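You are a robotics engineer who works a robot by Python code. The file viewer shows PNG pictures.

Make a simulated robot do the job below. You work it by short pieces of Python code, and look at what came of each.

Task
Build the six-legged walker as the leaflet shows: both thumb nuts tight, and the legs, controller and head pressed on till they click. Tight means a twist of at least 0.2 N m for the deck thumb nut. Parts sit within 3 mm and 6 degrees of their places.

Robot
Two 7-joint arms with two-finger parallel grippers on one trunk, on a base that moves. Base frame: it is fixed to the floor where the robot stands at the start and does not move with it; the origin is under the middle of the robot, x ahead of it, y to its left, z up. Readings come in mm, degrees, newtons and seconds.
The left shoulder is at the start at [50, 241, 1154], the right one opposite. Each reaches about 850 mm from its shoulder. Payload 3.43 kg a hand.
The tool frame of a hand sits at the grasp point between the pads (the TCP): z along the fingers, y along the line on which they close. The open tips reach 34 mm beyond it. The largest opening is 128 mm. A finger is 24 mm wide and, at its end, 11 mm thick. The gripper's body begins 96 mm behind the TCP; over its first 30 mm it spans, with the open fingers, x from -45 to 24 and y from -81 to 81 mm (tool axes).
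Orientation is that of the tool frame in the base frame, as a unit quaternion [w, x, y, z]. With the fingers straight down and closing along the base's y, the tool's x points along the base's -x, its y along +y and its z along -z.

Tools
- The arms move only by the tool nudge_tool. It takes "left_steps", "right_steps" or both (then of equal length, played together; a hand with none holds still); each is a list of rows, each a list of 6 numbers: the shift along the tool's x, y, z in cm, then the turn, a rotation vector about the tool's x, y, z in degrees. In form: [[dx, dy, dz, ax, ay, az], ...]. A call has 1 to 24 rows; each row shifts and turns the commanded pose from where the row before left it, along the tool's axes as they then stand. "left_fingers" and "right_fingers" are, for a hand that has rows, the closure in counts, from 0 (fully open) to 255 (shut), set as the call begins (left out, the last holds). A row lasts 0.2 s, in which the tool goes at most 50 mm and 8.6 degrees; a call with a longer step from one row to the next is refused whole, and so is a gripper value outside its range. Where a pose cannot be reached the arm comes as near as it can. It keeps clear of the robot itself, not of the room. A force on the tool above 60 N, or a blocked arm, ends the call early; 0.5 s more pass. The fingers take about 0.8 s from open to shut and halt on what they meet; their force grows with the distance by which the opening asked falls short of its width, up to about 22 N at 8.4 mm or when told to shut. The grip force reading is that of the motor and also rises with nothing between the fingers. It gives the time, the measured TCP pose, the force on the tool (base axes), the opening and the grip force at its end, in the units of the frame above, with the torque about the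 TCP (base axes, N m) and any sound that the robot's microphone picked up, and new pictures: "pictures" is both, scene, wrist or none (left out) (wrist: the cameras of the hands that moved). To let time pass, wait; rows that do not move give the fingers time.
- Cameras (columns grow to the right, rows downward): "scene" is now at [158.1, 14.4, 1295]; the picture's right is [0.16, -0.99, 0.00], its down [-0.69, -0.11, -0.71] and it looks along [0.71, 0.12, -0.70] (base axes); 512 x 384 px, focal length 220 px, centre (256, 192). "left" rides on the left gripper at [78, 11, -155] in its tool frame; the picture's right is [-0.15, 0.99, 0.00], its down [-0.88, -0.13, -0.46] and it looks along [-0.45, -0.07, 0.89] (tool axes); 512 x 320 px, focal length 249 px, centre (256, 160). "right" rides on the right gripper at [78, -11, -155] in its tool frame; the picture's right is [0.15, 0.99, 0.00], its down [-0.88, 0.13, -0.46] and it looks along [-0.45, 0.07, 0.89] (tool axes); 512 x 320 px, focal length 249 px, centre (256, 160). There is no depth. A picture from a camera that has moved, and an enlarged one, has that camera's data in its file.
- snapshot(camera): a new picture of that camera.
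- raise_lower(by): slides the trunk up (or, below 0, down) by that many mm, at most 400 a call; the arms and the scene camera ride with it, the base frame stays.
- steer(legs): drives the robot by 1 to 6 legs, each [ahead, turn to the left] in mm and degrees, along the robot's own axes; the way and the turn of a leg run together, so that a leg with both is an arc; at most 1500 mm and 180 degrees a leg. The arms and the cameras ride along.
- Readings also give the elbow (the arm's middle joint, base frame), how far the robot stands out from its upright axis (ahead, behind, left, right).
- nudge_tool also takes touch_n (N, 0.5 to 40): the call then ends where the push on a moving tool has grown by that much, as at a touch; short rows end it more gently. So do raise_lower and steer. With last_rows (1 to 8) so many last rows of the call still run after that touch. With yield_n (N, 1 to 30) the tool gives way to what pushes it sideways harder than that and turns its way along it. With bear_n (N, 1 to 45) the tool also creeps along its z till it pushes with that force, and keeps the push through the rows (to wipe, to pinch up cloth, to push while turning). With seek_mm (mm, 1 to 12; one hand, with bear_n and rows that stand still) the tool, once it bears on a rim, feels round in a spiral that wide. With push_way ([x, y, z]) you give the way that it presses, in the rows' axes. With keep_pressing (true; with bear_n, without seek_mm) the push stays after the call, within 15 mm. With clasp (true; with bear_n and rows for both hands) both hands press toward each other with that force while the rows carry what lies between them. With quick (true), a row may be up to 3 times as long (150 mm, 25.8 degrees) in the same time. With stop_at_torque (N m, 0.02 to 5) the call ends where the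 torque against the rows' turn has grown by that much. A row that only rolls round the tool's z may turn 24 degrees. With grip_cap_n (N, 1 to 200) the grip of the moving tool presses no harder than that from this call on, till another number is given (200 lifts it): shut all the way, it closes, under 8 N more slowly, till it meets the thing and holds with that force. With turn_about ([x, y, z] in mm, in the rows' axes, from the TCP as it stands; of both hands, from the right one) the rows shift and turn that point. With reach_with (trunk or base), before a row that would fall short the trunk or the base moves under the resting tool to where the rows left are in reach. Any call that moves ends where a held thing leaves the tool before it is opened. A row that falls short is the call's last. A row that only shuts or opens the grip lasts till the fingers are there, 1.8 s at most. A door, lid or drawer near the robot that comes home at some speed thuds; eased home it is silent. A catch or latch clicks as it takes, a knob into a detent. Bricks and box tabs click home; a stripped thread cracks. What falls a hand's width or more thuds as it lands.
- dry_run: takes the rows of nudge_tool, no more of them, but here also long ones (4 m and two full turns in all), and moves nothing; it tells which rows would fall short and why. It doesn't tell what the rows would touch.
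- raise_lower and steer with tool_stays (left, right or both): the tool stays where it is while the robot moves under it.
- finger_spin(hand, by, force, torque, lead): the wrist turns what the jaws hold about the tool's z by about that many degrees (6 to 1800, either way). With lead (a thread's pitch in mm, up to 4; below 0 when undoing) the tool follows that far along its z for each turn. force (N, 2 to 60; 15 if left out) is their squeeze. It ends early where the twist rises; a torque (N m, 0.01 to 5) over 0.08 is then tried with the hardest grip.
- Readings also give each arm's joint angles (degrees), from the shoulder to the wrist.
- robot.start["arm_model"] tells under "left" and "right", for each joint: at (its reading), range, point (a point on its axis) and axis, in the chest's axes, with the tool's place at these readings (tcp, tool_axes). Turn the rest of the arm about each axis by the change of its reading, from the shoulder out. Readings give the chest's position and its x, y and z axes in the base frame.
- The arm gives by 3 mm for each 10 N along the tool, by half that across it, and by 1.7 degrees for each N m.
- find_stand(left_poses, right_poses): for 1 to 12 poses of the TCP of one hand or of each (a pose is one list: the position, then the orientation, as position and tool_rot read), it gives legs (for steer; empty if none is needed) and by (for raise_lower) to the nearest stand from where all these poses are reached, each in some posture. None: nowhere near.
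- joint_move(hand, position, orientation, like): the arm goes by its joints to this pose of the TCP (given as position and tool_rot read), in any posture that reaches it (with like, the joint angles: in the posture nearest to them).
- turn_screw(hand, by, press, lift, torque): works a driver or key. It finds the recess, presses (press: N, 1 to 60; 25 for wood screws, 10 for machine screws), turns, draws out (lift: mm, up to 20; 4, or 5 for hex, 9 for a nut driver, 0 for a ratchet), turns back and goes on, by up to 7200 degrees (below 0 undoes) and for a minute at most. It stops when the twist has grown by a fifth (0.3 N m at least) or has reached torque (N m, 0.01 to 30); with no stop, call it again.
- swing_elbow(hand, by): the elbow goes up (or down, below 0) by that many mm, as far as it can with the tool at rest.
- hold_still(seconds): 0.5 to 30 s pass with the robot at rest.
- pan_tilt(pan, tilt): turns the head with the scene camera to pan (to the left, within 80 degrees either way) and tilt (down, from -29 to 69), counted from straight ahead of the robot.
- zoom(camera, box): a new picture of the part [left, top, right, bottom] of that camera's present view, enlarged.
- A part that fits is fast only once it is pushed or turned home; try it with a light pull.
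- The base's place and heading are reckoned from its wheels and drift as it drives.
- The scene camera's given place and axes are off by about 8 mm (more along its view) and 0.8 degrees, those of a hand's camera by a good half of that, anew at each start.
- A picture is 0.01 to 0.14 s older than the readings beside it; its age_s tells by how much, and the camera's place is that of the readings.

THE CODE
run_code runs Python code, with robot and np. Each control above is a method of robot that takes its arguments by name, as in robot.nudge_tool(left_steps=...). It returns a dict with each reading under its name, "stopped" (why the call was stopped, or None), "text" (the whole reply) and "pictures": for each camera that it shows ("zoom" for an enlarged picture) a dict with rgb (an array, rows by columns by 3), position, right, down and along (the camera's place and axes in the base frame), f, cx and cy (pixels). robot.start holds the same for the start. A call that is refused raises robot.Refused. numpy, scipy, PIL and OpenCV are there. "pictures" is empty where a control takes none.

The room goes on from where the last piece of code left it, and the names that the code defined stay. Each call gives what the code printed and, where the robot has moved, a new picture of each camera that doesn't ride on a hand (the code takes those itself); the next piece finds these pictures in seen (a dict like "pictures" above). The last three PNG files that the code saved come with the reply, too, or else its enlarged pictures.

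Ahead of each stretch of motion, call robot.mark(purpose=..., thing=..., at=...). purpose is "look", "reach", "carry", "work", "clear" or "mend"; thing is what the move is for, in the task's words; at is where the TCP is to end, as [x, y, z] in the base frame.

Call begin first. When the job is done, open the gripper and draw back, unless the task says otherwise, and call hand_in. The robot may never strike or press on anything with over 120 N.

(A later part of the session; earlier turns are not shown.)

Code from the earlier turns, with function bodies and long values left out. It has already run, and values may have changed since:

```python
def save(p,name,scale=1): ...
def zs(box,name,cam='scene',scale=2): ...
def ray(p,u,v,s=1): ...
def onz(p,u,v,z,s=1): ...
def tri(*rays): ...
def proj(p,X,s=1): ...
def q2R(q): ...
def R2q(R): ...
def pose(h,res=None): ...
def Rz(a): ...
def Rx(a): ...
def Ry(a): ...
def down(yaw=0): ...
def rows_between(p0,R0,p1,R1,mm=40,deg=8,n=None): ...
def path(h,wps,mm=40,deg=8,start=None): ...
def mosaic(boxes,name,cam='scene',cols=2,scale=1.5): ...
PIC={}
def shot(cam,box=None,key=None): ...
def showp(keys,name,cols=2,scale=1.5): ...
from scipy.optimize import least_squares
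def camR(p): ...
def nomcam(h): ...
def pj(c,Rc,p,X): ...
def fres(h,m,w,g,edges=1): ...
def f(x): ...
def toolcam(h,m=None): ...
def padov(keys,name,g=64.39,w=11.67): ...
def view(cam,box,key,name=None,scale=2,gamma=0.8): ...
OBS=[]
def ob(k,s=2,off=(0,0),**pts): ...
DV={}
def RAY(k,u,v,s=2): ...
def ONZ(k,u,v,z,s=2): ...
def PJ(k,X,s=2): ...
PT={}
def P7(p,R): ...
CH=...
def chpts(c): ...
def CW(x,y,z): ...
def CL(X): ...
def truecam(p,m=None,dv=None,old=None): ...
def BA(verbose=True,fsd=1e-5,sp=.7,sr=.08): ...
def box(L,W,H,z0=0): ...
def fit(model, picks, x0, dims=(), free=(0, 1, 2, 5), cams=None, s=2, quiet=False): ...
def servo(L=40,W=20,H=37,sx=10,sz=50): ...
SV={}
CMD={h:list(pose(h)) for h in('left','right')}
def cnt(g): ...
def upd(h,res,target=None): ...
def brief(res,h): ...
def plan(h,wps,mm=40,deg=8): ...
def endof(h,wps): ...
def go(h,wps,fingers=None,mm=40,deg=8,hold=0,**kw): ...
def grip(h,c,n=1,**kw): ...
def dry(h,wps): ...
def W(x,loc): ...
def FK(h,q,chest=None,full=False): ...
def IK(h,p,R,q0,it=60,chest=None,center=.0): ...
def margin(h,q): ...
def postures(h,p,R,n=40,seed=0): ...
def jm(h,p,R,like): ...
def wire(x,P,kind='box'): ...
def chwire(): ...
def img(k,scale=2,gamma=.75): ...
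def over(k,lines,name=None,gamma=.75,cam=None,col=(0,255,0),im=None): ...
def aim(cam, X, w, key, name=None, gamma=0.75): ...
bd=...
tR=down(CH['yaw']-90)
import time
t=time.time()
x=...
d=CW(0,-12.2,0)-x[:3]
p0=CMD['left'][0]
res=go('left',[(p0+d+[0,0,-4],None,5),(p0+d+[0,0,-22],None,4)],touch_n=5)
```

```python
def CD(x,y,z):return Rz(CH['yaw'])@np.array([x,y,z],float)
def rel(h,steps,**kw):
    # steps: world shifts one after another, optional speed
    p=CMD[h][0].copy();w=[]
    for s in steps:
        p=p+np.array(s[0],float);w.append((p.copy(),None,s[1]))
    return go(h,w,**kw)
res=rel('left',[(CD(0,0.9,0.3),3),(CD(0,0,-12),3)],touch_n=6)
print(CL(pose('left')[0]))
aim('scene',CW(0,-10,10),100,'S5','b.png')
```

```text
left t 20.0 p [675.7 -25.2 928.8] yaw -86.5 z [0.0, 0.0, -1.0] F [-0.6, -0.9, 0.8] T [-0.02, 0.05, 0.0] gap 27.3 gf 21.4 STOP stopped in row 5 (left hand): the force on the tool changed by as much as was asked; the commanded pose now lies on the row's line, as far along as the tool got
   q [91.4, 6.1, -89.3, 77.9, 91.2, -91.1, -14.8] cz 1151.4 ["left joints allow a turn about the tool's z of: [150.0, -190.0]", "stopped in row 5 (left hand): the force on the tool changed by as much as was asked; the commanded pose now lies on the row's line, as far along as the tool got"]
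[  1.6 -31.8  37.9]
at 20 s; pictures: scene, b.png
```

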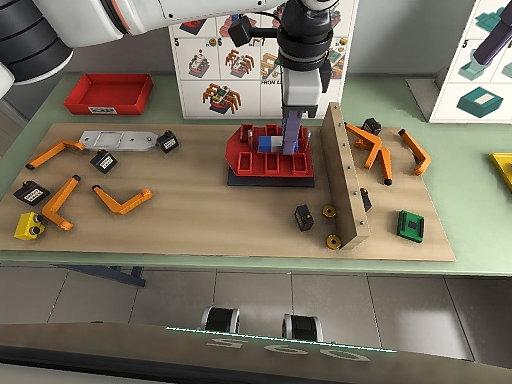

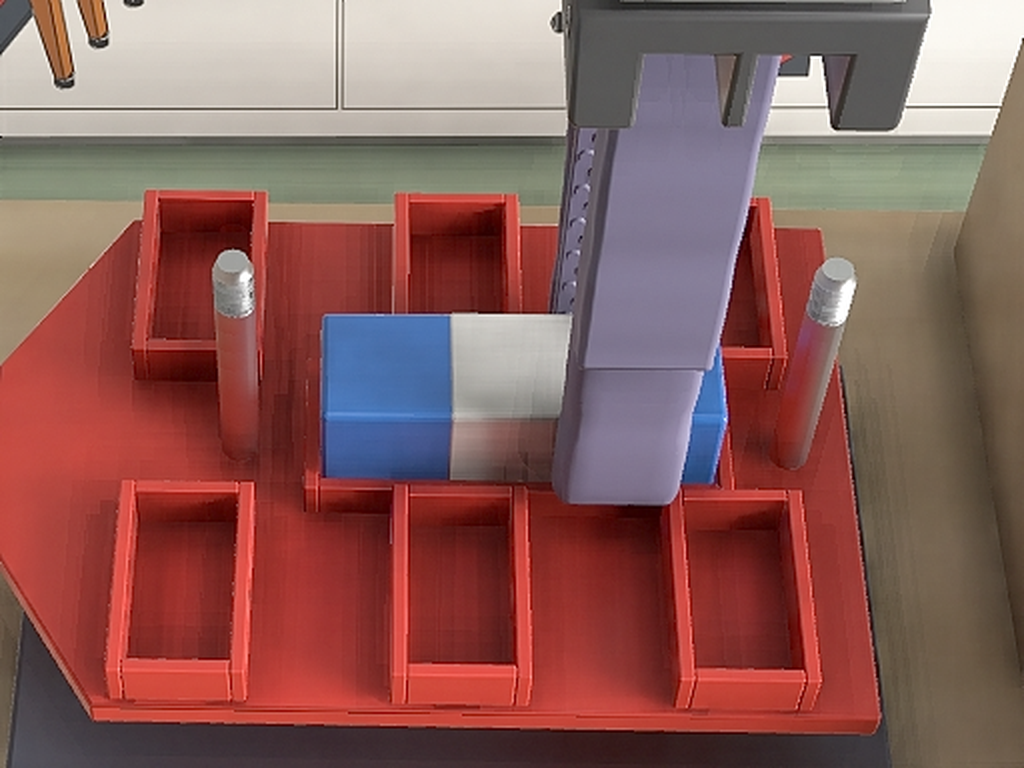

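```python
SD=[38.8,18.85,35,10,47.8];ZB=831.3
SVP={1:{'S3a':dict(sh=(153,127),tBL=(44,239),tBR=(90,284),tFR=(274,153),tFL=(227,108),bBR=(243,359),bFR=(411,232)),'L1a':dict(sh=(780,121),tBR=(792,2),tBL=(847,29),tFL=(781,167),bFR=(700,141))},
2:{'S3b':dict(sh=(485,367),tBL=(425,435),tBR=(464,459),bBR=(519,507),bFR=(595,434)),'L1a':dict(sh=(434,487),tBR=(428,387),tBL=(482,398),tFL=(456,507),tFR=(403,496),bBR=(427,367),bBL=(477,377))},
3:{'S3b':dict(sh=(889,251),tBL=(822,302),tBR=(851,325),tFR=(936,277),bBR=(883,386),bFR=(962,335)),'L1c':dict(sh=(993,379)),'L1a':dict(bBR=(150,588),bBL=(193,608))}}
for i in SVP:SV[i],_=fit(lambda:servo(*SD),SVP[i],SV[i])
def release(h,gap,rise,n=2):
    p=CMD[h][0]
    return [[0]*6]*n
def letgo(h,gap,wps,wait=3,**kw):
    rows=[[0]*6]*wait+plan(h,wps);tg=endof(h,wps)
    while rows:
        res=robot.nudge_tool(**{h+'_steps':rows[:24],h+'_fingers':cnt(gap)},**kw);rows=rows[24:]
        if res['stopped']:break
    upd(h,res,tg);brief(res,h);return res
robot.mark(purpose='clear',thing='battery',at=(CMD['left'][0]+[0,0,60]).tolist())
res=grip('left',cnt(38))
g=SV[3][:3].copy();g[2]=ZB+49;gR=down(SV[3][5]);p0=CMD['left'][0]
robot.mark(purpose='reach',thing='servo',at=g.tolist())
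res=go('left',[(p0+[0,0,60],None,30),(p0+[3,50,72],down(-78)),(g+[-3,-25,85],gR),(g+[0,0,55],gR),(g,gR,20)])
view('left',[176,70,336,200],'L5');over('L5',wire(SV[3],servo(*SD)),'a.png');aim('scene',CW(0,-10,10),100,'S5','b.png')
```

```text
pose [540.8, 496.79, 831.73, 0.0, 0.0, -29.81] dims [] res [-1, 1, 0, 0, 1, 0, 1, -3, 1, 0, -1, 0, -1, -1, 2, 0, 0, -2, 2, -1, -1, 0, -2, 0]
pose [633.05, 382.03, 831.47, 0.0, 0.0, -21.2] dims [] res [-1, -3, 1, 1, 0, -5, 3, 2, 0, 1, 2, 0, 0, -1, 1, 0, -1, 0, 0, 0, 0, -1, 0, 0]
pose [701.44, 253.93, 831.37, 0.0, 0.0, -40.28] dims [] res [0, -1, 1, 0, -1, 3, -1, -3, 0, 1, 1, 0, 0, 1, 1, -2, 0, 1]
left t 20.7 p [675.7 -25.2 928.7] yaw -86.5 z [0.0, 0.0, -1.0] F [0.1, 0.4, 0.9] T [-0.02, -0.01, 0.01] gap 38.1 gf 0.1  
   q [91.4, 6.1, -89.3, 77.9, 91.2, -91.1, -14.7] cz 1151.4 ["left joints allow a turn about the tool's z of: [150.0, -190.0]"]
   err [-0.3  1.9 -0.4] [-0.08, -0.22, -0.21]
left t 24.0 p [701.1 255.8 879.9] yaw -40.5 z [0.004, -0.001, -1.0] F [0.0, 0.5, 0.1] T [0.0, -0.01, -0.01] gap 38.1 gf 0.0  
   q [88.2, 47.2, -92.8, 92.9, 88.5, -85.8, 5.3] cz 1145.9 ["left joints allow a turn about the tool's z of: [170.0, -160.0]"]
at 24 s; pictures: scene, a.png, b.png
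```

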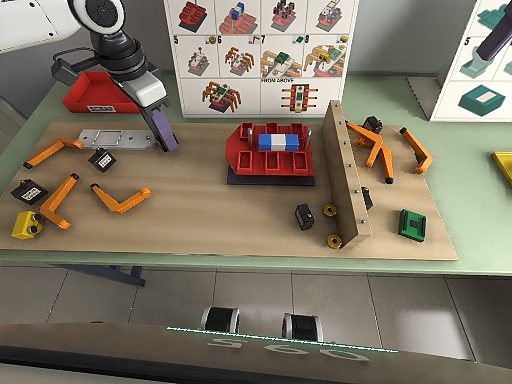

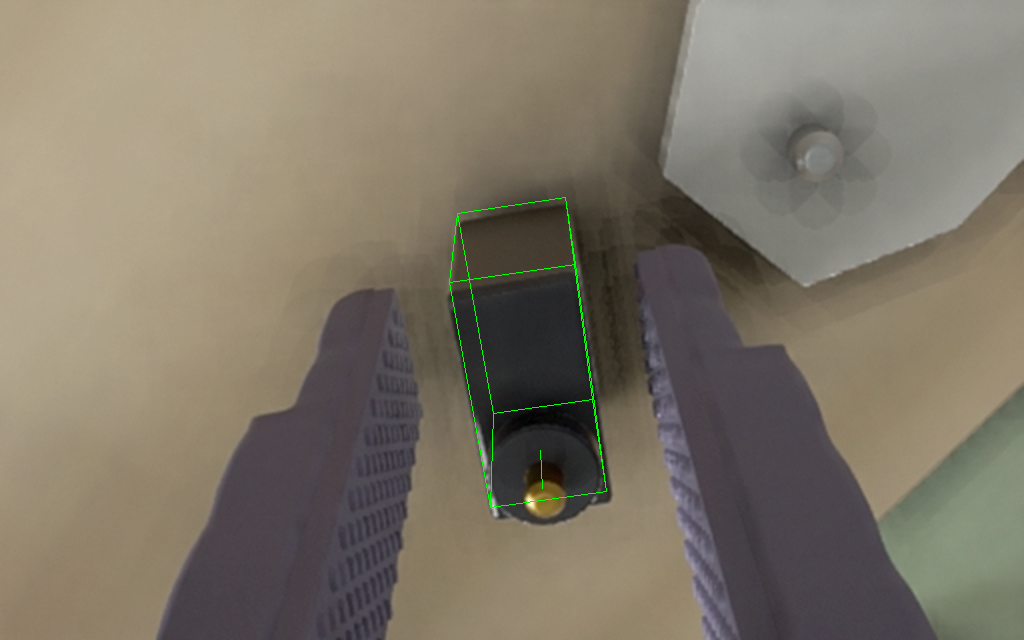

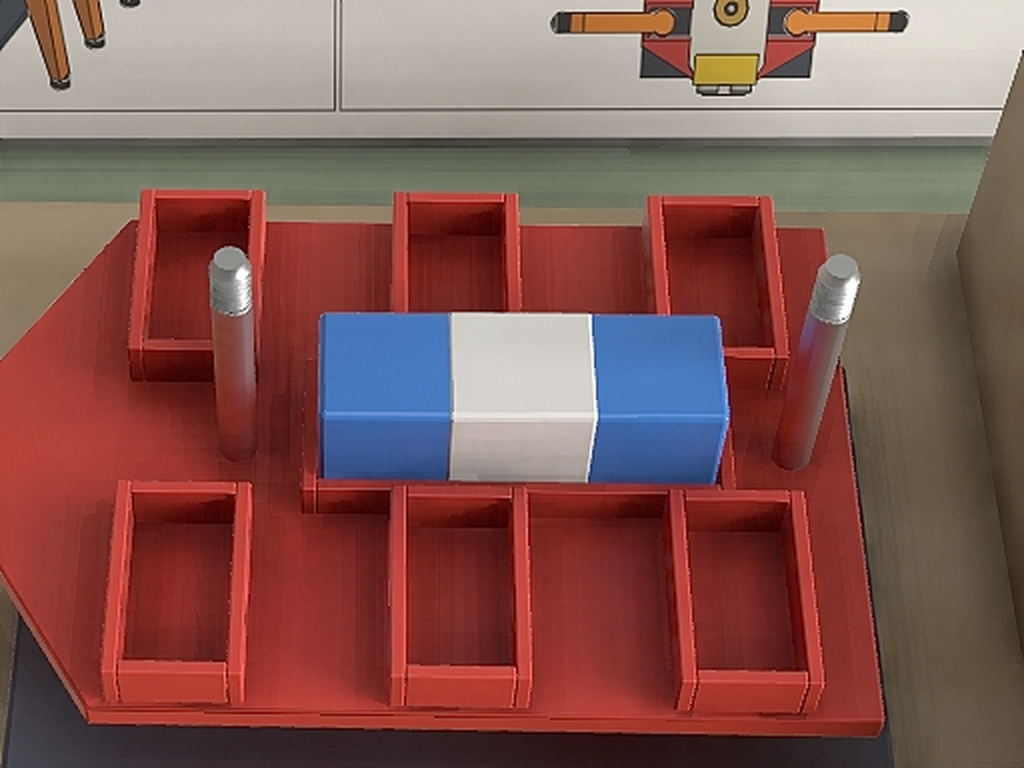

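```python
PK={f'{r_}{i}':(s*41.,(2-i)*55.) for r_,s in(('N',-1),('F',1)) for i in(1,2,3)}
def carry_servo(h,pk,tyaw,key,dx=0,via=None):
    X,Y=PK[pk];tR=down(tyaw);tp=CW(X,Y,55)-tR@np.array([dx,0,0]);p0=CMD[h][0]
    robot.mark(purpose='carry',thing='servo',at=(tp-[0,0,17]).tolist())
    zt=CH['cz']+104;dirn=tp-p0;dirn[2]=0;dirn/=np.linalg.norm(dirn)
    w=[(p0+[0,0,60],None,30)]+(via or [(np.r_[(p0+dirn*30)[:2],zt],None)])+[(np.r_[(tp-dirn*18)[:2],zt],tR),(np.r_[tp[:2],zt-18],tR,26),(tp,tR,16)]
    res=go(h,w)
    aim(h,CW(X,Y,15),170,key+'w');aim('scene',CW(X*.6,Y*.7,15),85,key+'s')
    over(key+'w',[],'a.png',gamma=.6);over(key+'s',[],'b.png',gamma=.65);return res
res=grip('left',255)
if 16<res['left_finger_gap']<23:carry_servo('left','F3',CH['yaw'],'F3')
```

```text
left t 24.7 p [701.  255.7 880. ] yaw -40.5 z [0.004, -0.001, -1.0] F [-0.7, 0.6, -0.7] T [-0.01, -0.01, -0.03] gap 18.9 gf 21.8  
   q [88.1, 47.3, -92.7, 93.0, 88.5, -85.8, 5.3] cz 1145.9 ["left joints allow a turn about the tool's z of: [170.0, -160.0]"]
   err [ 0.3 -0.2  0.4] [0.0, -0.11, 0.23]
left t 27.9 p [716.8 -46.2 946.3] yaw 3.7 z [0.002, 0.0, -1.0] F [0.4, -0.4, 0.2] T [0.0, 0.02, -0.03] gap 18.9 gf 21.5  
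   q [94.2, -2.0, -90.9, 60.6, 94.0, -91.0, 66.1] cz 1153.7 ["left joints allow a turn about the tool's z of: [230.0, -110.0]"]
at 28 s; pictures: scene, a.png, b.png
```

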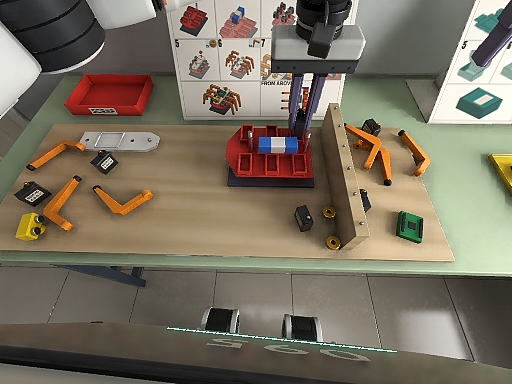

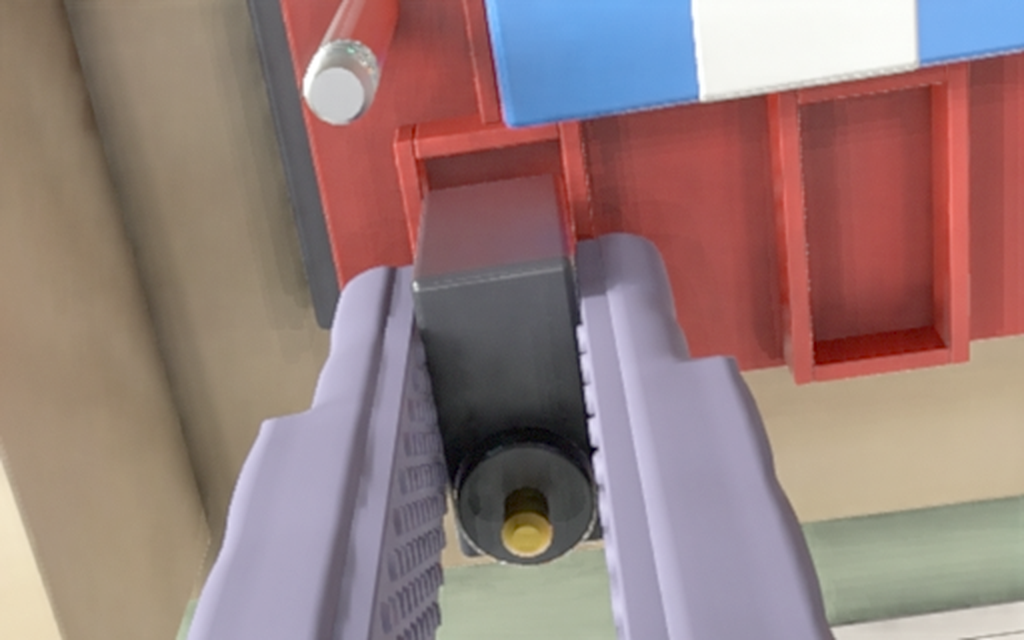

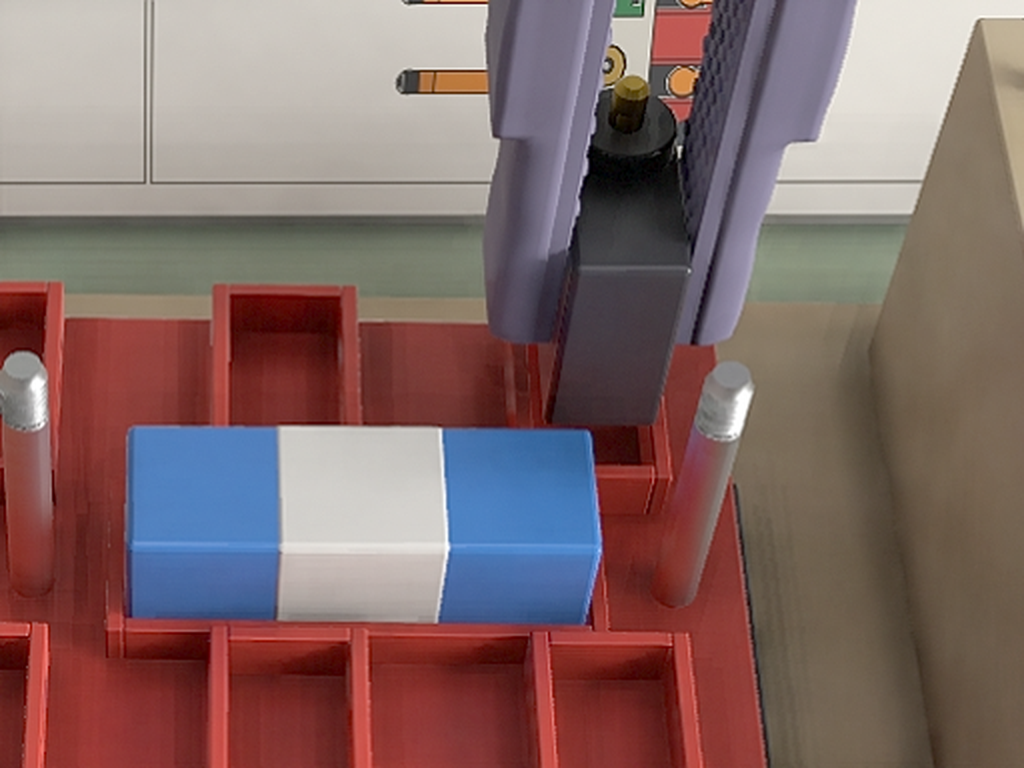

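```python
def allpts():
    P=dict(PT);P.update(chpts(CH));return P
def pnp(k,keep=True,sp=1.,sr=.12,**pk):
    if keep:ob(k,**pk)
    P=allpts();p=PIC[k];X=np.array([P[n] for n in pk]);uv=np.array(list(pk.values()),float)
    def F(d):
        c,Rc=truecam(p,dv=d);return np.r_[(pj(c,Rc,p,X)*2-uv).ravel()/2,d[:3]/sp,d[3:]/sr]
    so=least_squares(F,np.zeros(6),loss='soft_l1',f_scale=2);DV[p['view']]=so.x
    print(k,'dv',np.round(so.x,2).tolist(),'res',np.round(so.fun[:-6]*2).astype(int).tolist())
pnp('F3w',F3b=(395,127),F2d=(970,361),F2c=(795,384),st2=(335,95))
pnp('F3s',F2d=(214,285),F2c=(356,287),F1c=(63,283),F3b=(672,474),st1=(22,365),st2=(733,375),N2d=(210,626),N2c=(368,628),N3d=(532,632),N3c=(690,633),N1c=(47,623))
pk={'F3w':dict(bBR=(428,191),bBL=(553,175),tBR=(413,287),tBL=(565,265),sh=(527,536)),'F3s':dict(bBL=(553,422),bBR=(655,424),tBL=(577,267),tBR=(690,269),sh=(631,86))}
x,d=fit(lambda W_,H,sx,sz:servo(38.8,W_,H,sx,sz),pk,np.r_[CW(41,-55,6),0,0,3.5],[18.85,35,10,47.8]);print(CL(x[:3]),x[5]-CH['yaw'])
x,d=fit(lambda:servo(*SD),pk,np.r_[CW(41,-55,6),0,0,3.5]);print(CL(x[:3]),x[5]-CH['yaw'])
over('F3w',chwire()+wire(x,servo(*SD)),'a.png')
print('inner F2',[CL(ONZ('F3w',u,v,CH['cz'])) for u,v in[(813,365),(947,347),(800,104),(944,84)]])
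```

```text
F3w dv [0.18, 0.47, -0.59, -0.04, -0.05, 0.01] res [-1, 18, -1, -1, 0, 0, 2, -3]
F3s dv [0.39, -0.03, -0.61, 0.0, -0.03, -0.01] res [0, -1, 1, -1, 0, -1, 0, 2, 1, 1, -1, 0, 1, 0, -1, 0, 0, -1, -1, 0, 1, 1]
pose [718.84, -45.92, 897.36, 0.0, 0.0, 3.84] dims [18.24, 36.21, 10.5, 47.75] res [-2, 4, 1, 1, 1, -2, -1, -2, 0, 0, -3, 1, -2, 0, 3, 0, 0, -2, 1, 1]
[ 43.4 -55.1   6.4] 0.40662979041255554
pose [719.06, -45.86, 897.71, 0.0, 0.0, 4.11] dims [] res [-4, 7, 3, 3, -1, -2, 1, -3, 0, 0, -5, -1, 0, -3, 0, 3, 2, 1, 1, 0]
[ 43.6 -55.1   6.8] 0.6736862924475431
inner F2 [array([ 61.3, -10.5,   0. ]), array([61.3, 10. ,  0. ]), array([ 20.6, -10.2,   0. ]), array([20.8, 10. ,  0. ])]
at 28 s; pictures: a.png
```

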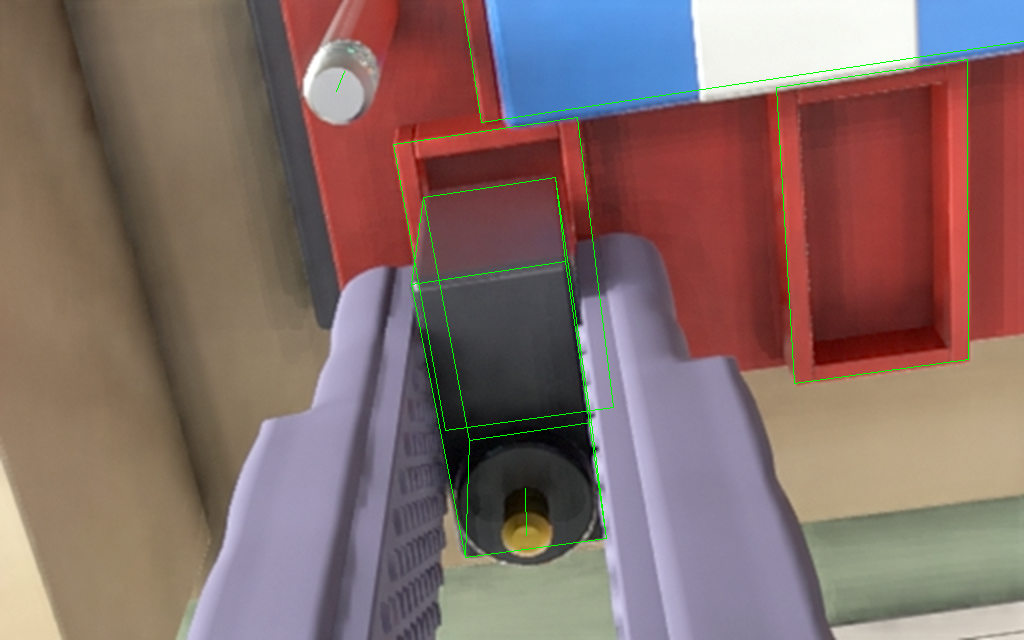

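```python
OBS[:]=[o for o in OBS if not(o[0]=='F3w' and o[1]=='F3b')]
SD=[38.8,18.5,36,10.4,47.8]
def insert(h,d,depth,tn=6):
    p0=CMD[h][0].copy();d=np.array(d,float)
    res=go(h,[(p0+d+[0,0,-2],None,4),(p0+d+[0,0,-depth],None,4)],touch_n=tn)
    print('moved',CD(0,0,0)+(pose(h)[0]-p0)@Rz(CH['yaw']),'local',CL(pose(h)[0]));return res
print(CL(CMD['left'][0]),CL(pose('left')[0]))
res=insert('left',CD(-2.3,0.1,0),21)
aim('scene',CW(25,-40,15),85,'t','b.png',gamma=.65);
```

```text
[ 41.1 -55.1  55.1] [ 41.3 -55.3  55.4]
left t 29.7 p [713.9 -47.  930.7] yaw 3.7 z [0.002, 0.0, -1.0] F [-0.4, 0.3, 0.9] T [-0.01, -0.03, 0.02] gap 18.9 gf 22.1 STOP stopped in row 6 (left hand): the force on the tool changed by as much as was asked; the commanded pose now lies on the row's line, as far along as the tool got
   q [93.3, -1.6, -92.7, 61.8, 94.1, -89.0, 66.8] cz 1153.7 ["left joints allow a turn about the tool's z of: [230.0, -100.0]", "stopped in row 6 (left hand): the force on the tool changed by as much as was asked; the commanded pose now lies on the row's line, as far along as the tool got"]
moved [ -2.7  -0.8 -15.4] local [ 38.4 -55.9  39.8]
at 30 s; pictures: scene, b.png
```

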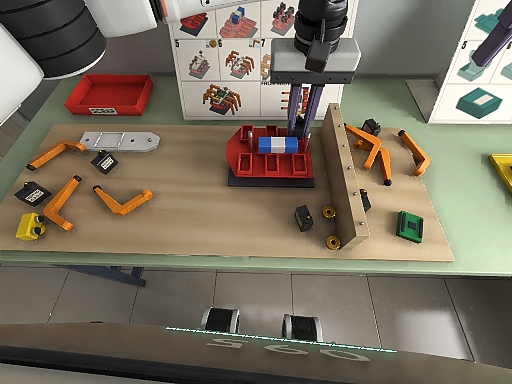

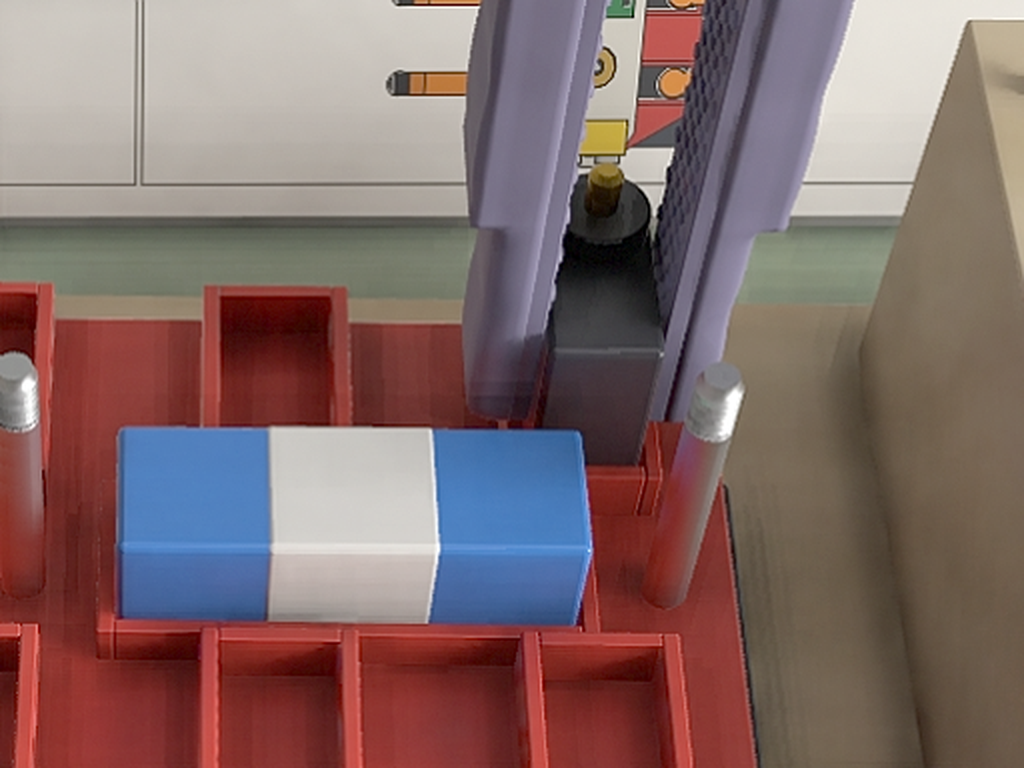

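```python
pnp('t',keep=False,F2d=(205,286),F2c=(347,288),F3b=(662,475),st1=(14,366),st2=(724,376),N2d=(201,627),N2c=(358,629),N3d=(523,633),N3c=(680,634))
x,d=fit(lambda:servo(*SD),{'t':dict(tBL=(552,347),tBR=(664,350),sh=(607,175))},np.r_[CW(41,-55,-11),0,0,3.5],free=(0,1,2));print(CL(x[:3]))
def next_servo(h,sv,tyaw,key,gap=38,via=None):
    robot.mark(purpose='clear',thing='servo',at=(CMD[h][0]+[0,0,50]).tolist())
    res=grip(h,cnt(gap))
    g=sv[:3].copy();g[2]=ZB+49;gR=down(tyaw);p0=CMD[h][0];dirn=g-p0;dirn[2]=0;dirn/=np.linalg.norm(dirn)
    robot.mark(purpose='reach',thing='servo',at=g.tolist())
    res=go(h,[(p0+[0,0,50],None,26),(p0+dirn*30+[0,0,66],None)]+(via or [])+[(g-dirn*25+[0,0,80],gR),(g+[0,0,55],gR),(g,gR,20)])
    view(h,[176,70,336,200],key);over(key,wire(sv,servo(*SD)),'a.png');aim('scene',CW(0,-10,10),100,'t','b.png');return res
res=next_servo('left',SV[2],SV[2][5],'L6')
```

```text
t dv [0.29, 0.05, -0.41, -0.0, -0.01, -0.0] res [0, -1, 1, -1, 0, 2, 0, 1, -1, 0, 1, 0, 0, 0, 0, -1, -1, 0]
pose [720.18, -46.23, 878.2, 0.0, 0.0, 3.5] dims [] res [2, 1, -2, 0, 0, -1]
[ 44.7 -55.5 -12.7]
left t 30.3 p [713.9 -46.9 930.6] yaw 3.7 z [0.002, 0.0, -1.0] F [0.1, 0.0, 0.0] T [0.0, 0.02, -0.03] gap 37.9 gf 0.0  
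   q [93.3, -1.6, -92.7, 61.8, 94.1, -89.0, 66.8] cz 1153.7 ["left joints allow a turn about the tool's z of: [230.0, -100.0]"]
   err [0.2 1.7 2.5] [0.25, 0.07, -0.11]
left t 34.2 p [633.2 383.7 882.8] yaw -21.3 z [-0.001, 0.004, -1.0] F [-0.1, 0.2, 0.7] T [0.02, 0.0, -0.01] gap 37.9 gf 0.2  
   q [89.1, 70.9, -95.1, 103.6, 88.2, -84.4, 11.4] cz 1153.5 ["left joints allow a turn about the tool's z of: [180.0, -160.0]"]
at 34 s; pictures: scene, a.png, b.png
```

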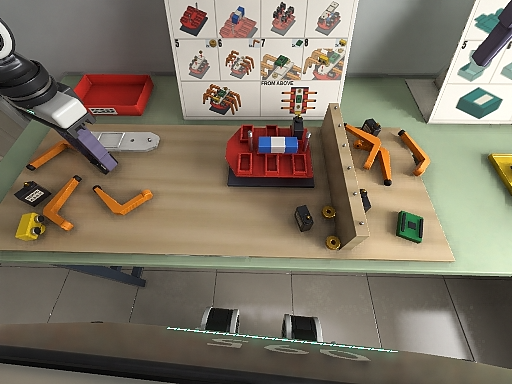

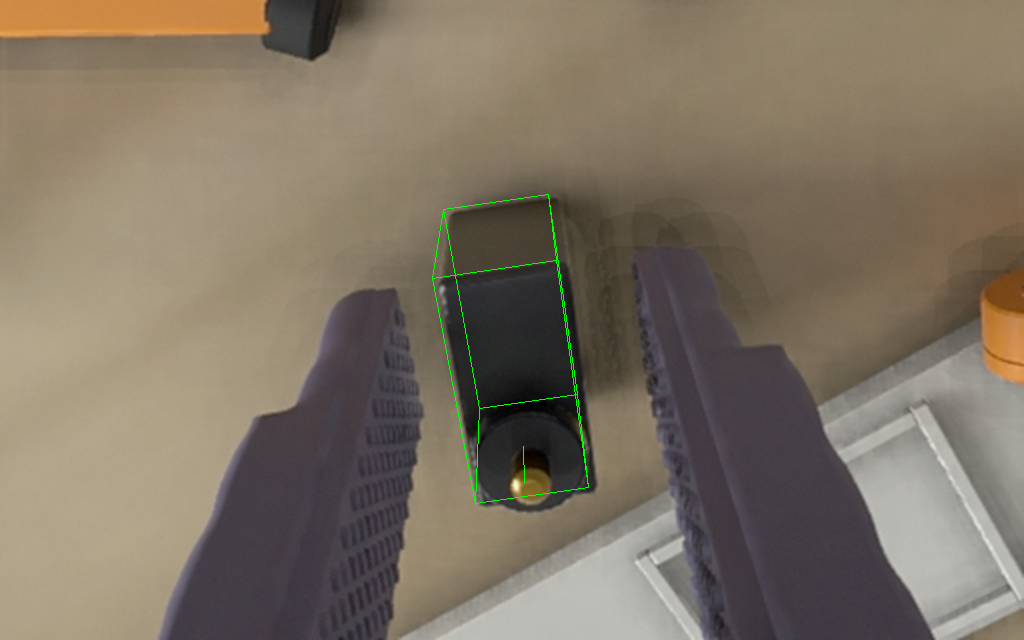

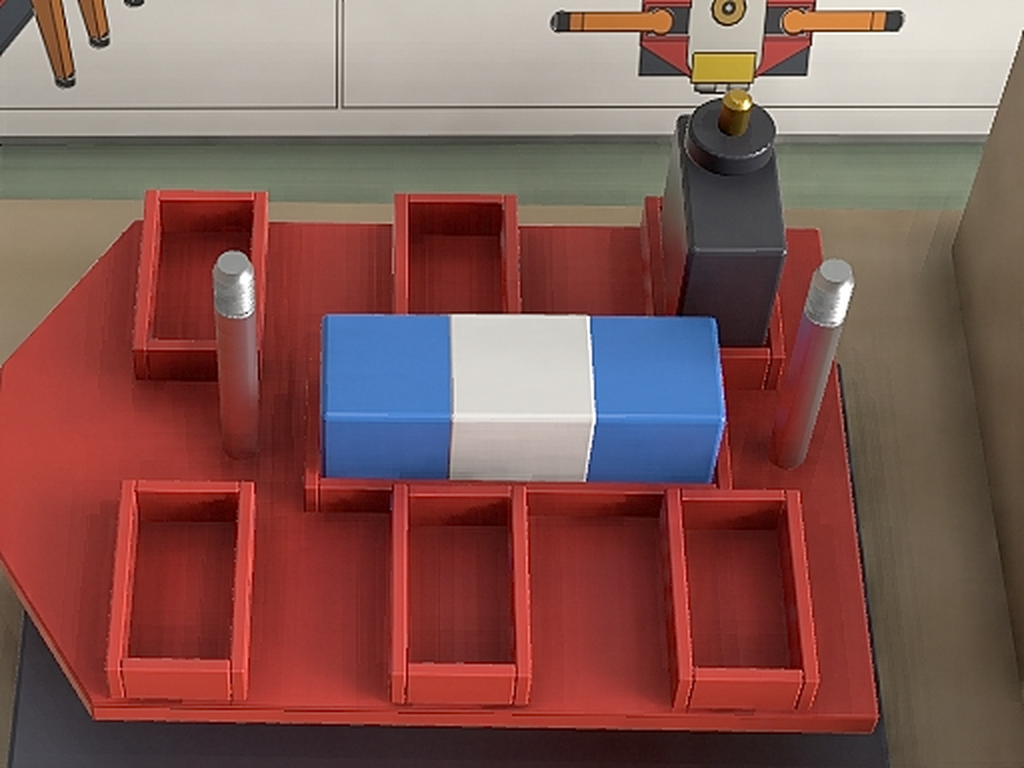

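```python
res=grip('left',255)
if 16<res['left_finger_gap']<23:carry_servo('left','F2',CH['yaw'],'F2',dx=-1)
```

```text
left t 34.9 p [633.2 383.8 882.7] yaw -21.3 z [-0.001, 0.004, -1.0] F [0.2, -0.3, 0.1] T [0.01, -0.01, -0.03] gap 19.1 gf 22.1  
   q [89.0, 70.9, -95.1, 103.6, 88.1, -84.4, 11.4] cz 1153.5 ["left joints allow a turn about the tool's z of: [180.0, -160.0]"]
   err [ 1.7 -0.1 -0.3] [-0.0, 0.11, 0.0]
left t 38.5 p [713.9   8.8 945.6] yaw 3.4 z [-0.002, -0.0, -1.0] F [0.4, 0.3, -0.8] T [0.01, 0.0, 0.01] gap 19.1 gf 22.1  
   q [93.6, 8.8, -90.7, 72.2, 93.4, -90.8, 66.7] cz 1156.6 ["left joints allow a turn about the tool's z of: [230.0, -100.0]"]
at 39 s; pictures: scene, a.png, b.png
```

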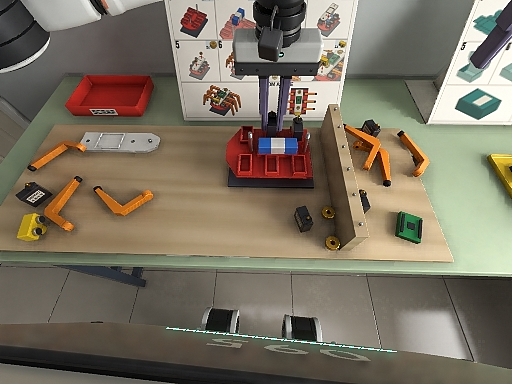

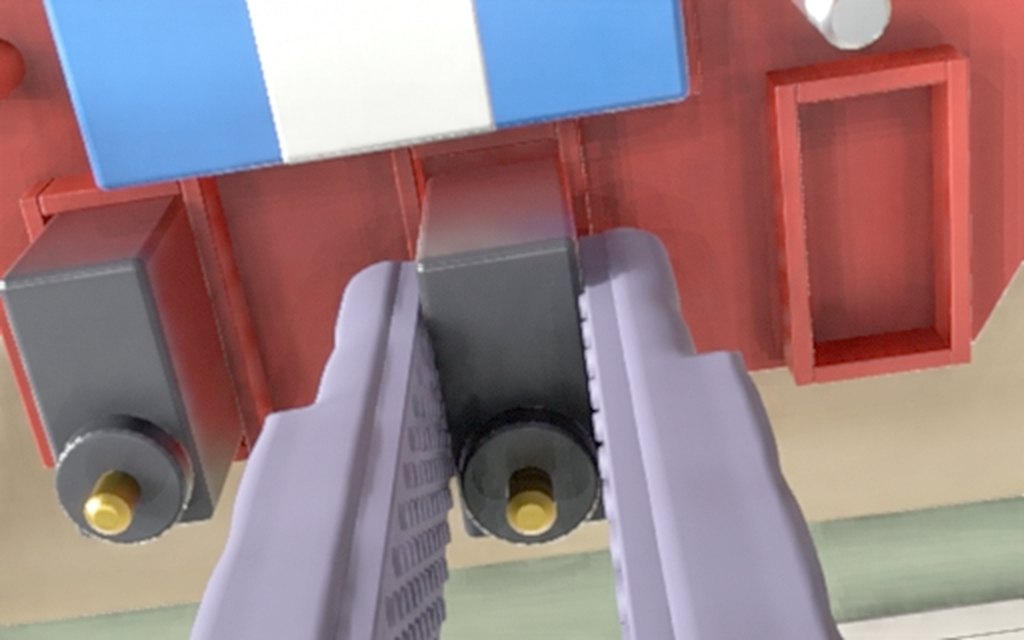

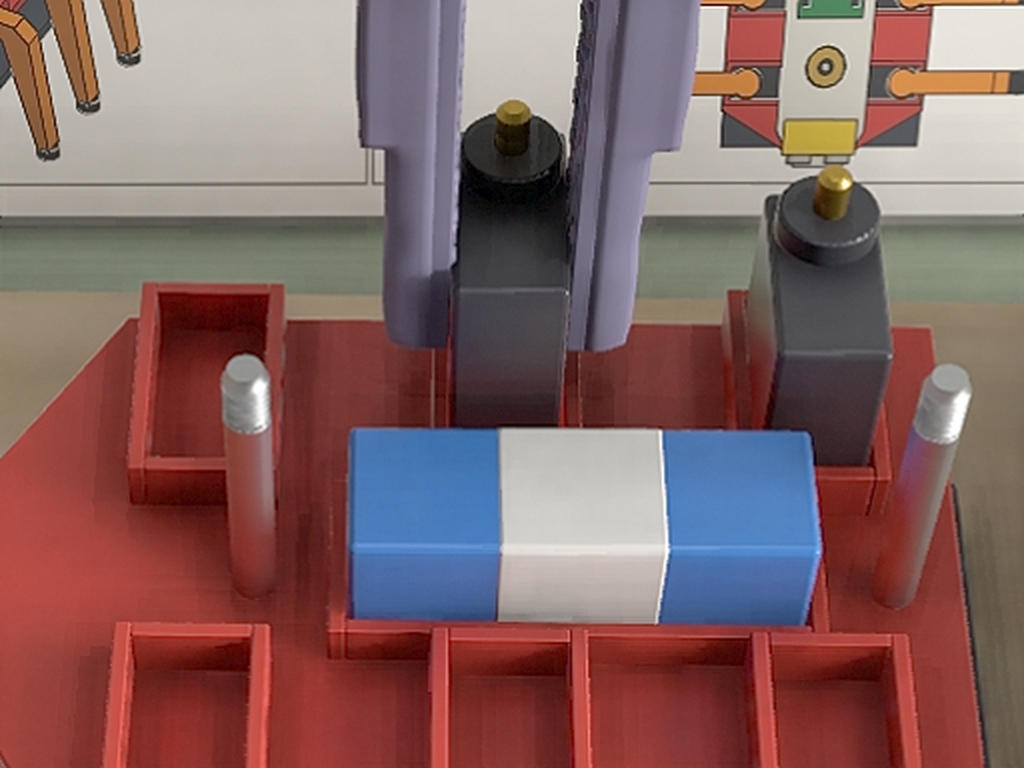

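```python
pnp('F2w',F1d=(971,361),F1c=(796,385),F1b=(776,87),F1a=(968,58),F3b=(21,202),F3c=(45,467))
pnp('F2s',F1d=(143,283),F1c=(285,285),F1a=(128,465),F3d=(728,291),F3b=(890,475),st1=(245,367),st2=(950,377),N1d=(116,622),N1c=(271,624),N2d=(432,627),N2c=(588,629),N3d=(752,632),N3c=(908,634),pFR=(932,327),pFL=(127,319))
x,d=fit(lambda:servo(*SD),{'F2w':dict(bBR=(428,179),bBL=(557,157),tBR=(417,267),tBL=(571,245),sh=(532,515)),'F2s':dict(tBL=(455,289),tBR=(568,290),sh=(513,110))},np.r_[CW(41,0,6),0,0,3.5]);print(CL(x[:3]),x[5]-CH['yaw'])
x3,d=fit(lambda:servo(*SD),{'F2w':dict(tBR=(3,288),tBL=(139,267),sh=(106,517)),'F2s':dict(tBL=(785,355),tBR=(892,355),sh=(835,177))},np.r_[CW(41,-55,-11),0,0,3.5]);print(CL(x3[:3]),x3[5]-CH['yaw'])
```

```text
F2w dv [0.41, 0.48, -0.67, -0.01, -0.01, 0.11] res [-1, -1, -1, -1, 0, 0, 0, 1, -2, -3, 59, 10]
F2s dv [0.38, 0.08, -0.63, 0.01, -0.01, -0.03] res [0, -1, 0, -1, 0, 1, 0, -2, 1, 1, 0, 1, 1, 0, -1, 0, -1, 0, 1, 0, 0, 0, 0, -1, -1, -1, -2, 2, 4, 0]
pose [714.64, 10.12, 893.29, 0.0, 0.0, 4.13] dims [] res [3, 1, 2, 3, 2, -1, -2, -2, 1, -1, 5, 0, 2, -1, 2, 0]
[42.5  1.1  2.3] 0.6957323317740962
pose [717.6, -46.37, 879.79, 0.0, 0.0, 3.34] dims [] res [0, -1, 0, 0, 4, 0, 0, -2, 1, 0, 3, 1]
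[ 42.1 -55.5 -11.2] -0.09900462966668
at 39 s; pictures: none, as the robot has not moved
```

```python
OBS[:]=[o for o in OBS if not(o[0]=='F2w' and o[1]=='F3c')]
def insert(h,d,depth,tn=6,dyaw=0,first=0):
    p0=CMD[h][0].copy();d=np.array(d,float);R=Rz(dyaw)@CMD[h][1]
    res=go(h,[(p0+d+[0,0,-first],R,4),(p0+d+[0,0,-depth],None,4)],touch_n=tn)
    print('moved',(pose(h)[0]-p0)@Rz(CH['yaw']),'local',CL(pose(h)[0]));return res
res=insert('left',CD(-0.9,-1.1,0),17,dyaw=-.4)
aim('scene',CW(25,0,15),85,'t','b.png',gamma=.65);
```

```text
left t 40.5 p [712.6   8.4 933.8] yaw 2.9 z [0.002, -0.002, -1.0] F [1.2, 0.9, 0.6] T [0.04, 0.01, 0.07] gap 19.1 gf 22.3 STOP stopped in row 6 (left hand): the force on the tool changed by as much as was asked; the commanded pose now lies on the row's line, as far along as the tool got
   q [92.3, 8.7, -91.0, 72.5, 92.4, -89.9, 66.6] cz 1156.5 ["left joints allow a turn about the tool's z of: [230.0, -100.0]", "stopped in row 6 (left hand): the force on the tool changed by as much as was asked; the commanded pose now lies on the row's line, as far along as the tool got"]
moved [ -0.2  -0.4 -12. ] local [40.4 -0.5 42.9]
at 40 s; pictures: scene, b.png
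```

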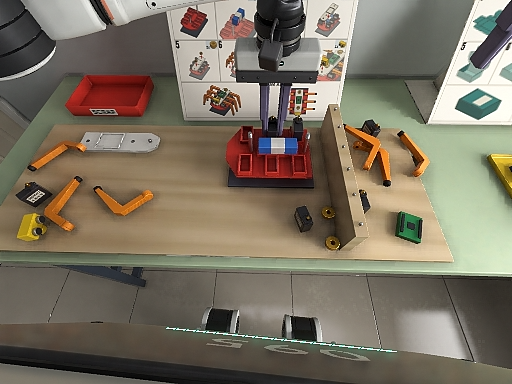

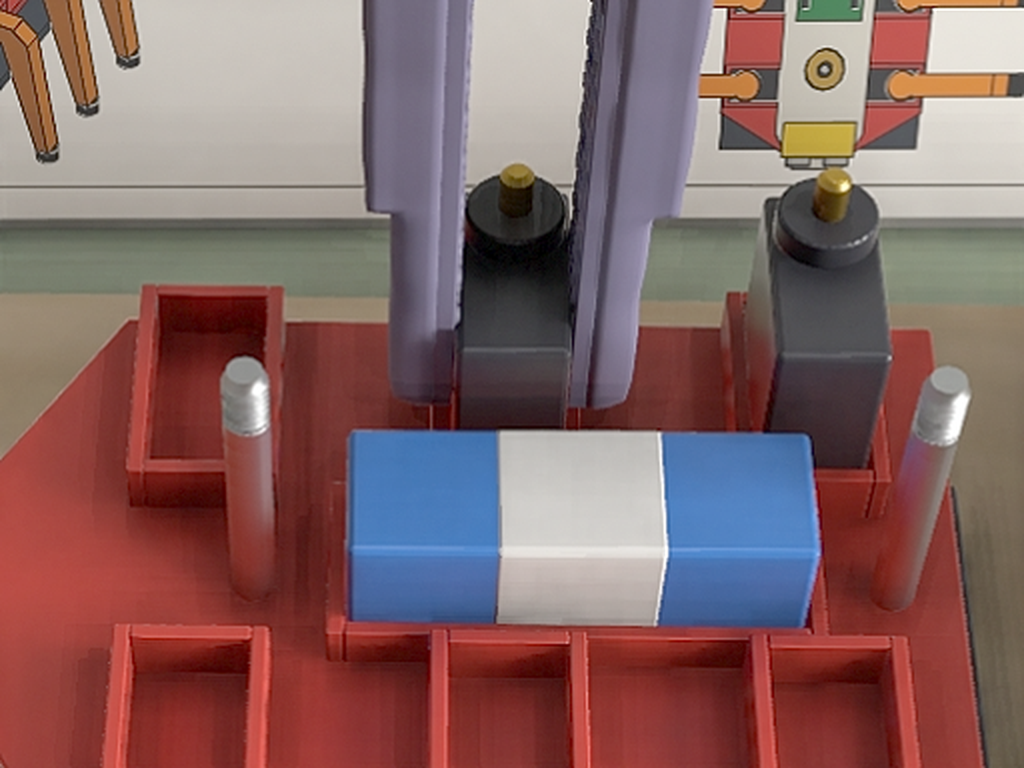

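```python
res=next_servo('left',SV[1],SV[1][5],'L7',gap=36)
```

```text
left t 41.2 p [712.6   8.5 933.7] yaw 2.9 z [0.0, -0.002, -1.0] F [-0.1, -0.3, 0.1] T [-0.02, -0.01, 0.02] gap 35.9 gf 0.0  
   q [92.3, 8.7, -91.0, 72.5, 92.4, -90.0, 66.6] cz 1156.6 ["left joints allow a turn about the tool's z of: [230.0, -100.0]"]
   err [-2.2 -0.9  1.1] [-0.05, 0.25, 0.16]
left t 45.4 p [538.6 495.9 881.4] yaw -29.7 z [-0.004, -0.001, -1.0] F [0.6, 0.1, 0.0] T [0.01, 0.03, -0.01] gap 35.9 gf 0.0  
   q [83.5, 94.5, -90.9, 108.9, 88.1, -83.0, -15.2] cz 1156.1 ["left joints allow a turn about the tool's z of: [150.0, -180.0]"]
at 45 s; pictures: scene, a.png, b.png
```

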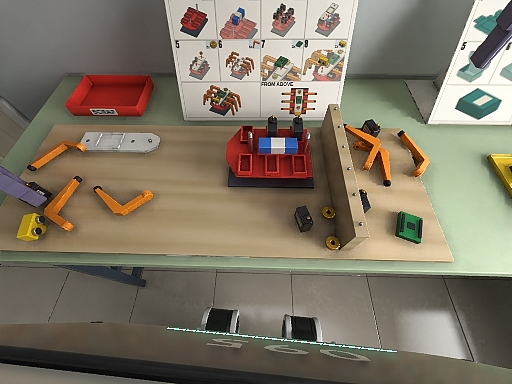

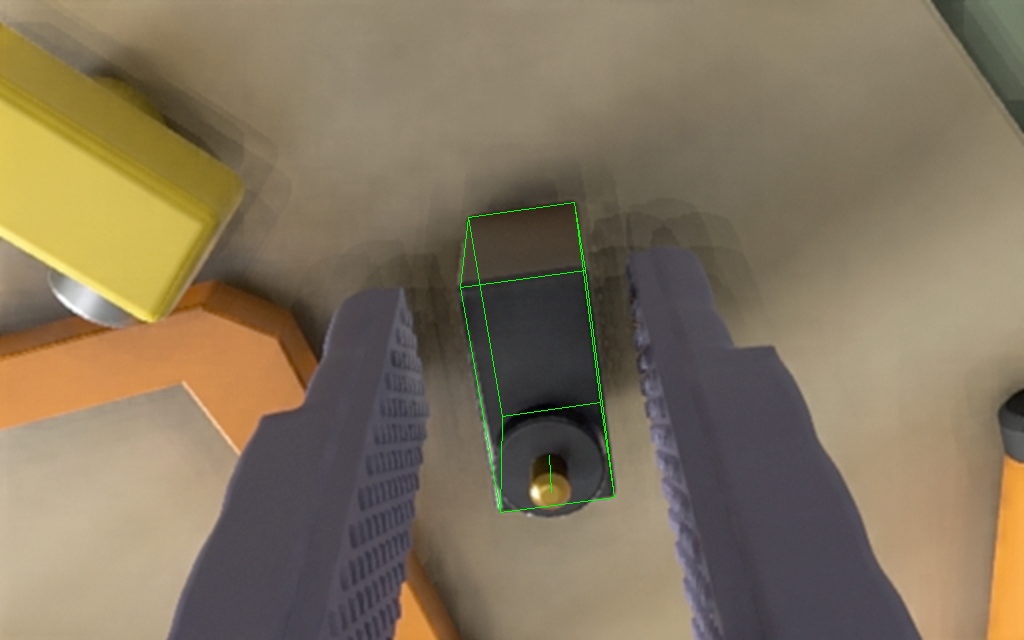

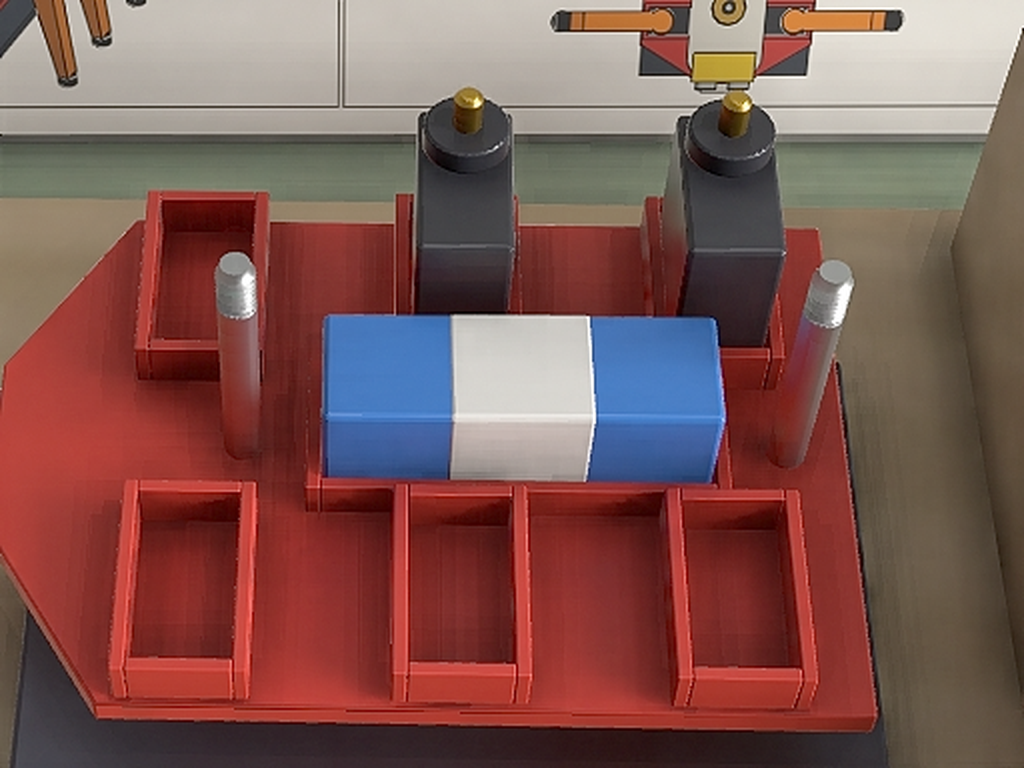

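```python
res=grip('left',255)
if 16<res['left_finger_gap']<23:carry_servo('left','F1',CH['yaw'],'F1',dx=-1.3)
```

```text
left t 45.9 p [538.9 495.9 882.3] yaw -29.7 z [-0.004, -0.001, -1.0] F [0.0, 0.2, 1.1] T [0.01, 0.02, -0.01] gap 19.1 gf 22.7  
   q [83.6, 94.5, -90.9, 108.9, 88.1, -83.2, -15.2] cz 1156.1 ["left joints allow a turn about the tool's z of: [150.0, -180.0]"]
   err [ 0.   0.6 -1.2] [0.12, -0.11, 0.35]
left t 49.9 p [708.6  64.4 944.7] yaw 3.8 z [0.002, 0.002, -1.0] F [-0.1, 0.8, 0.0] T [-0.02, 0.01, 0.02] gap 19.0 gf 22.1  
   q [92.6, 18.4, -89.0, 80.9, 92.0, -92.2, 66.1] cz 1156.3 ["left joints allow a turn about the tool's z of: [230.0, -100.0]"]
at 50 s; pictures: scene, a.png, b.png
```

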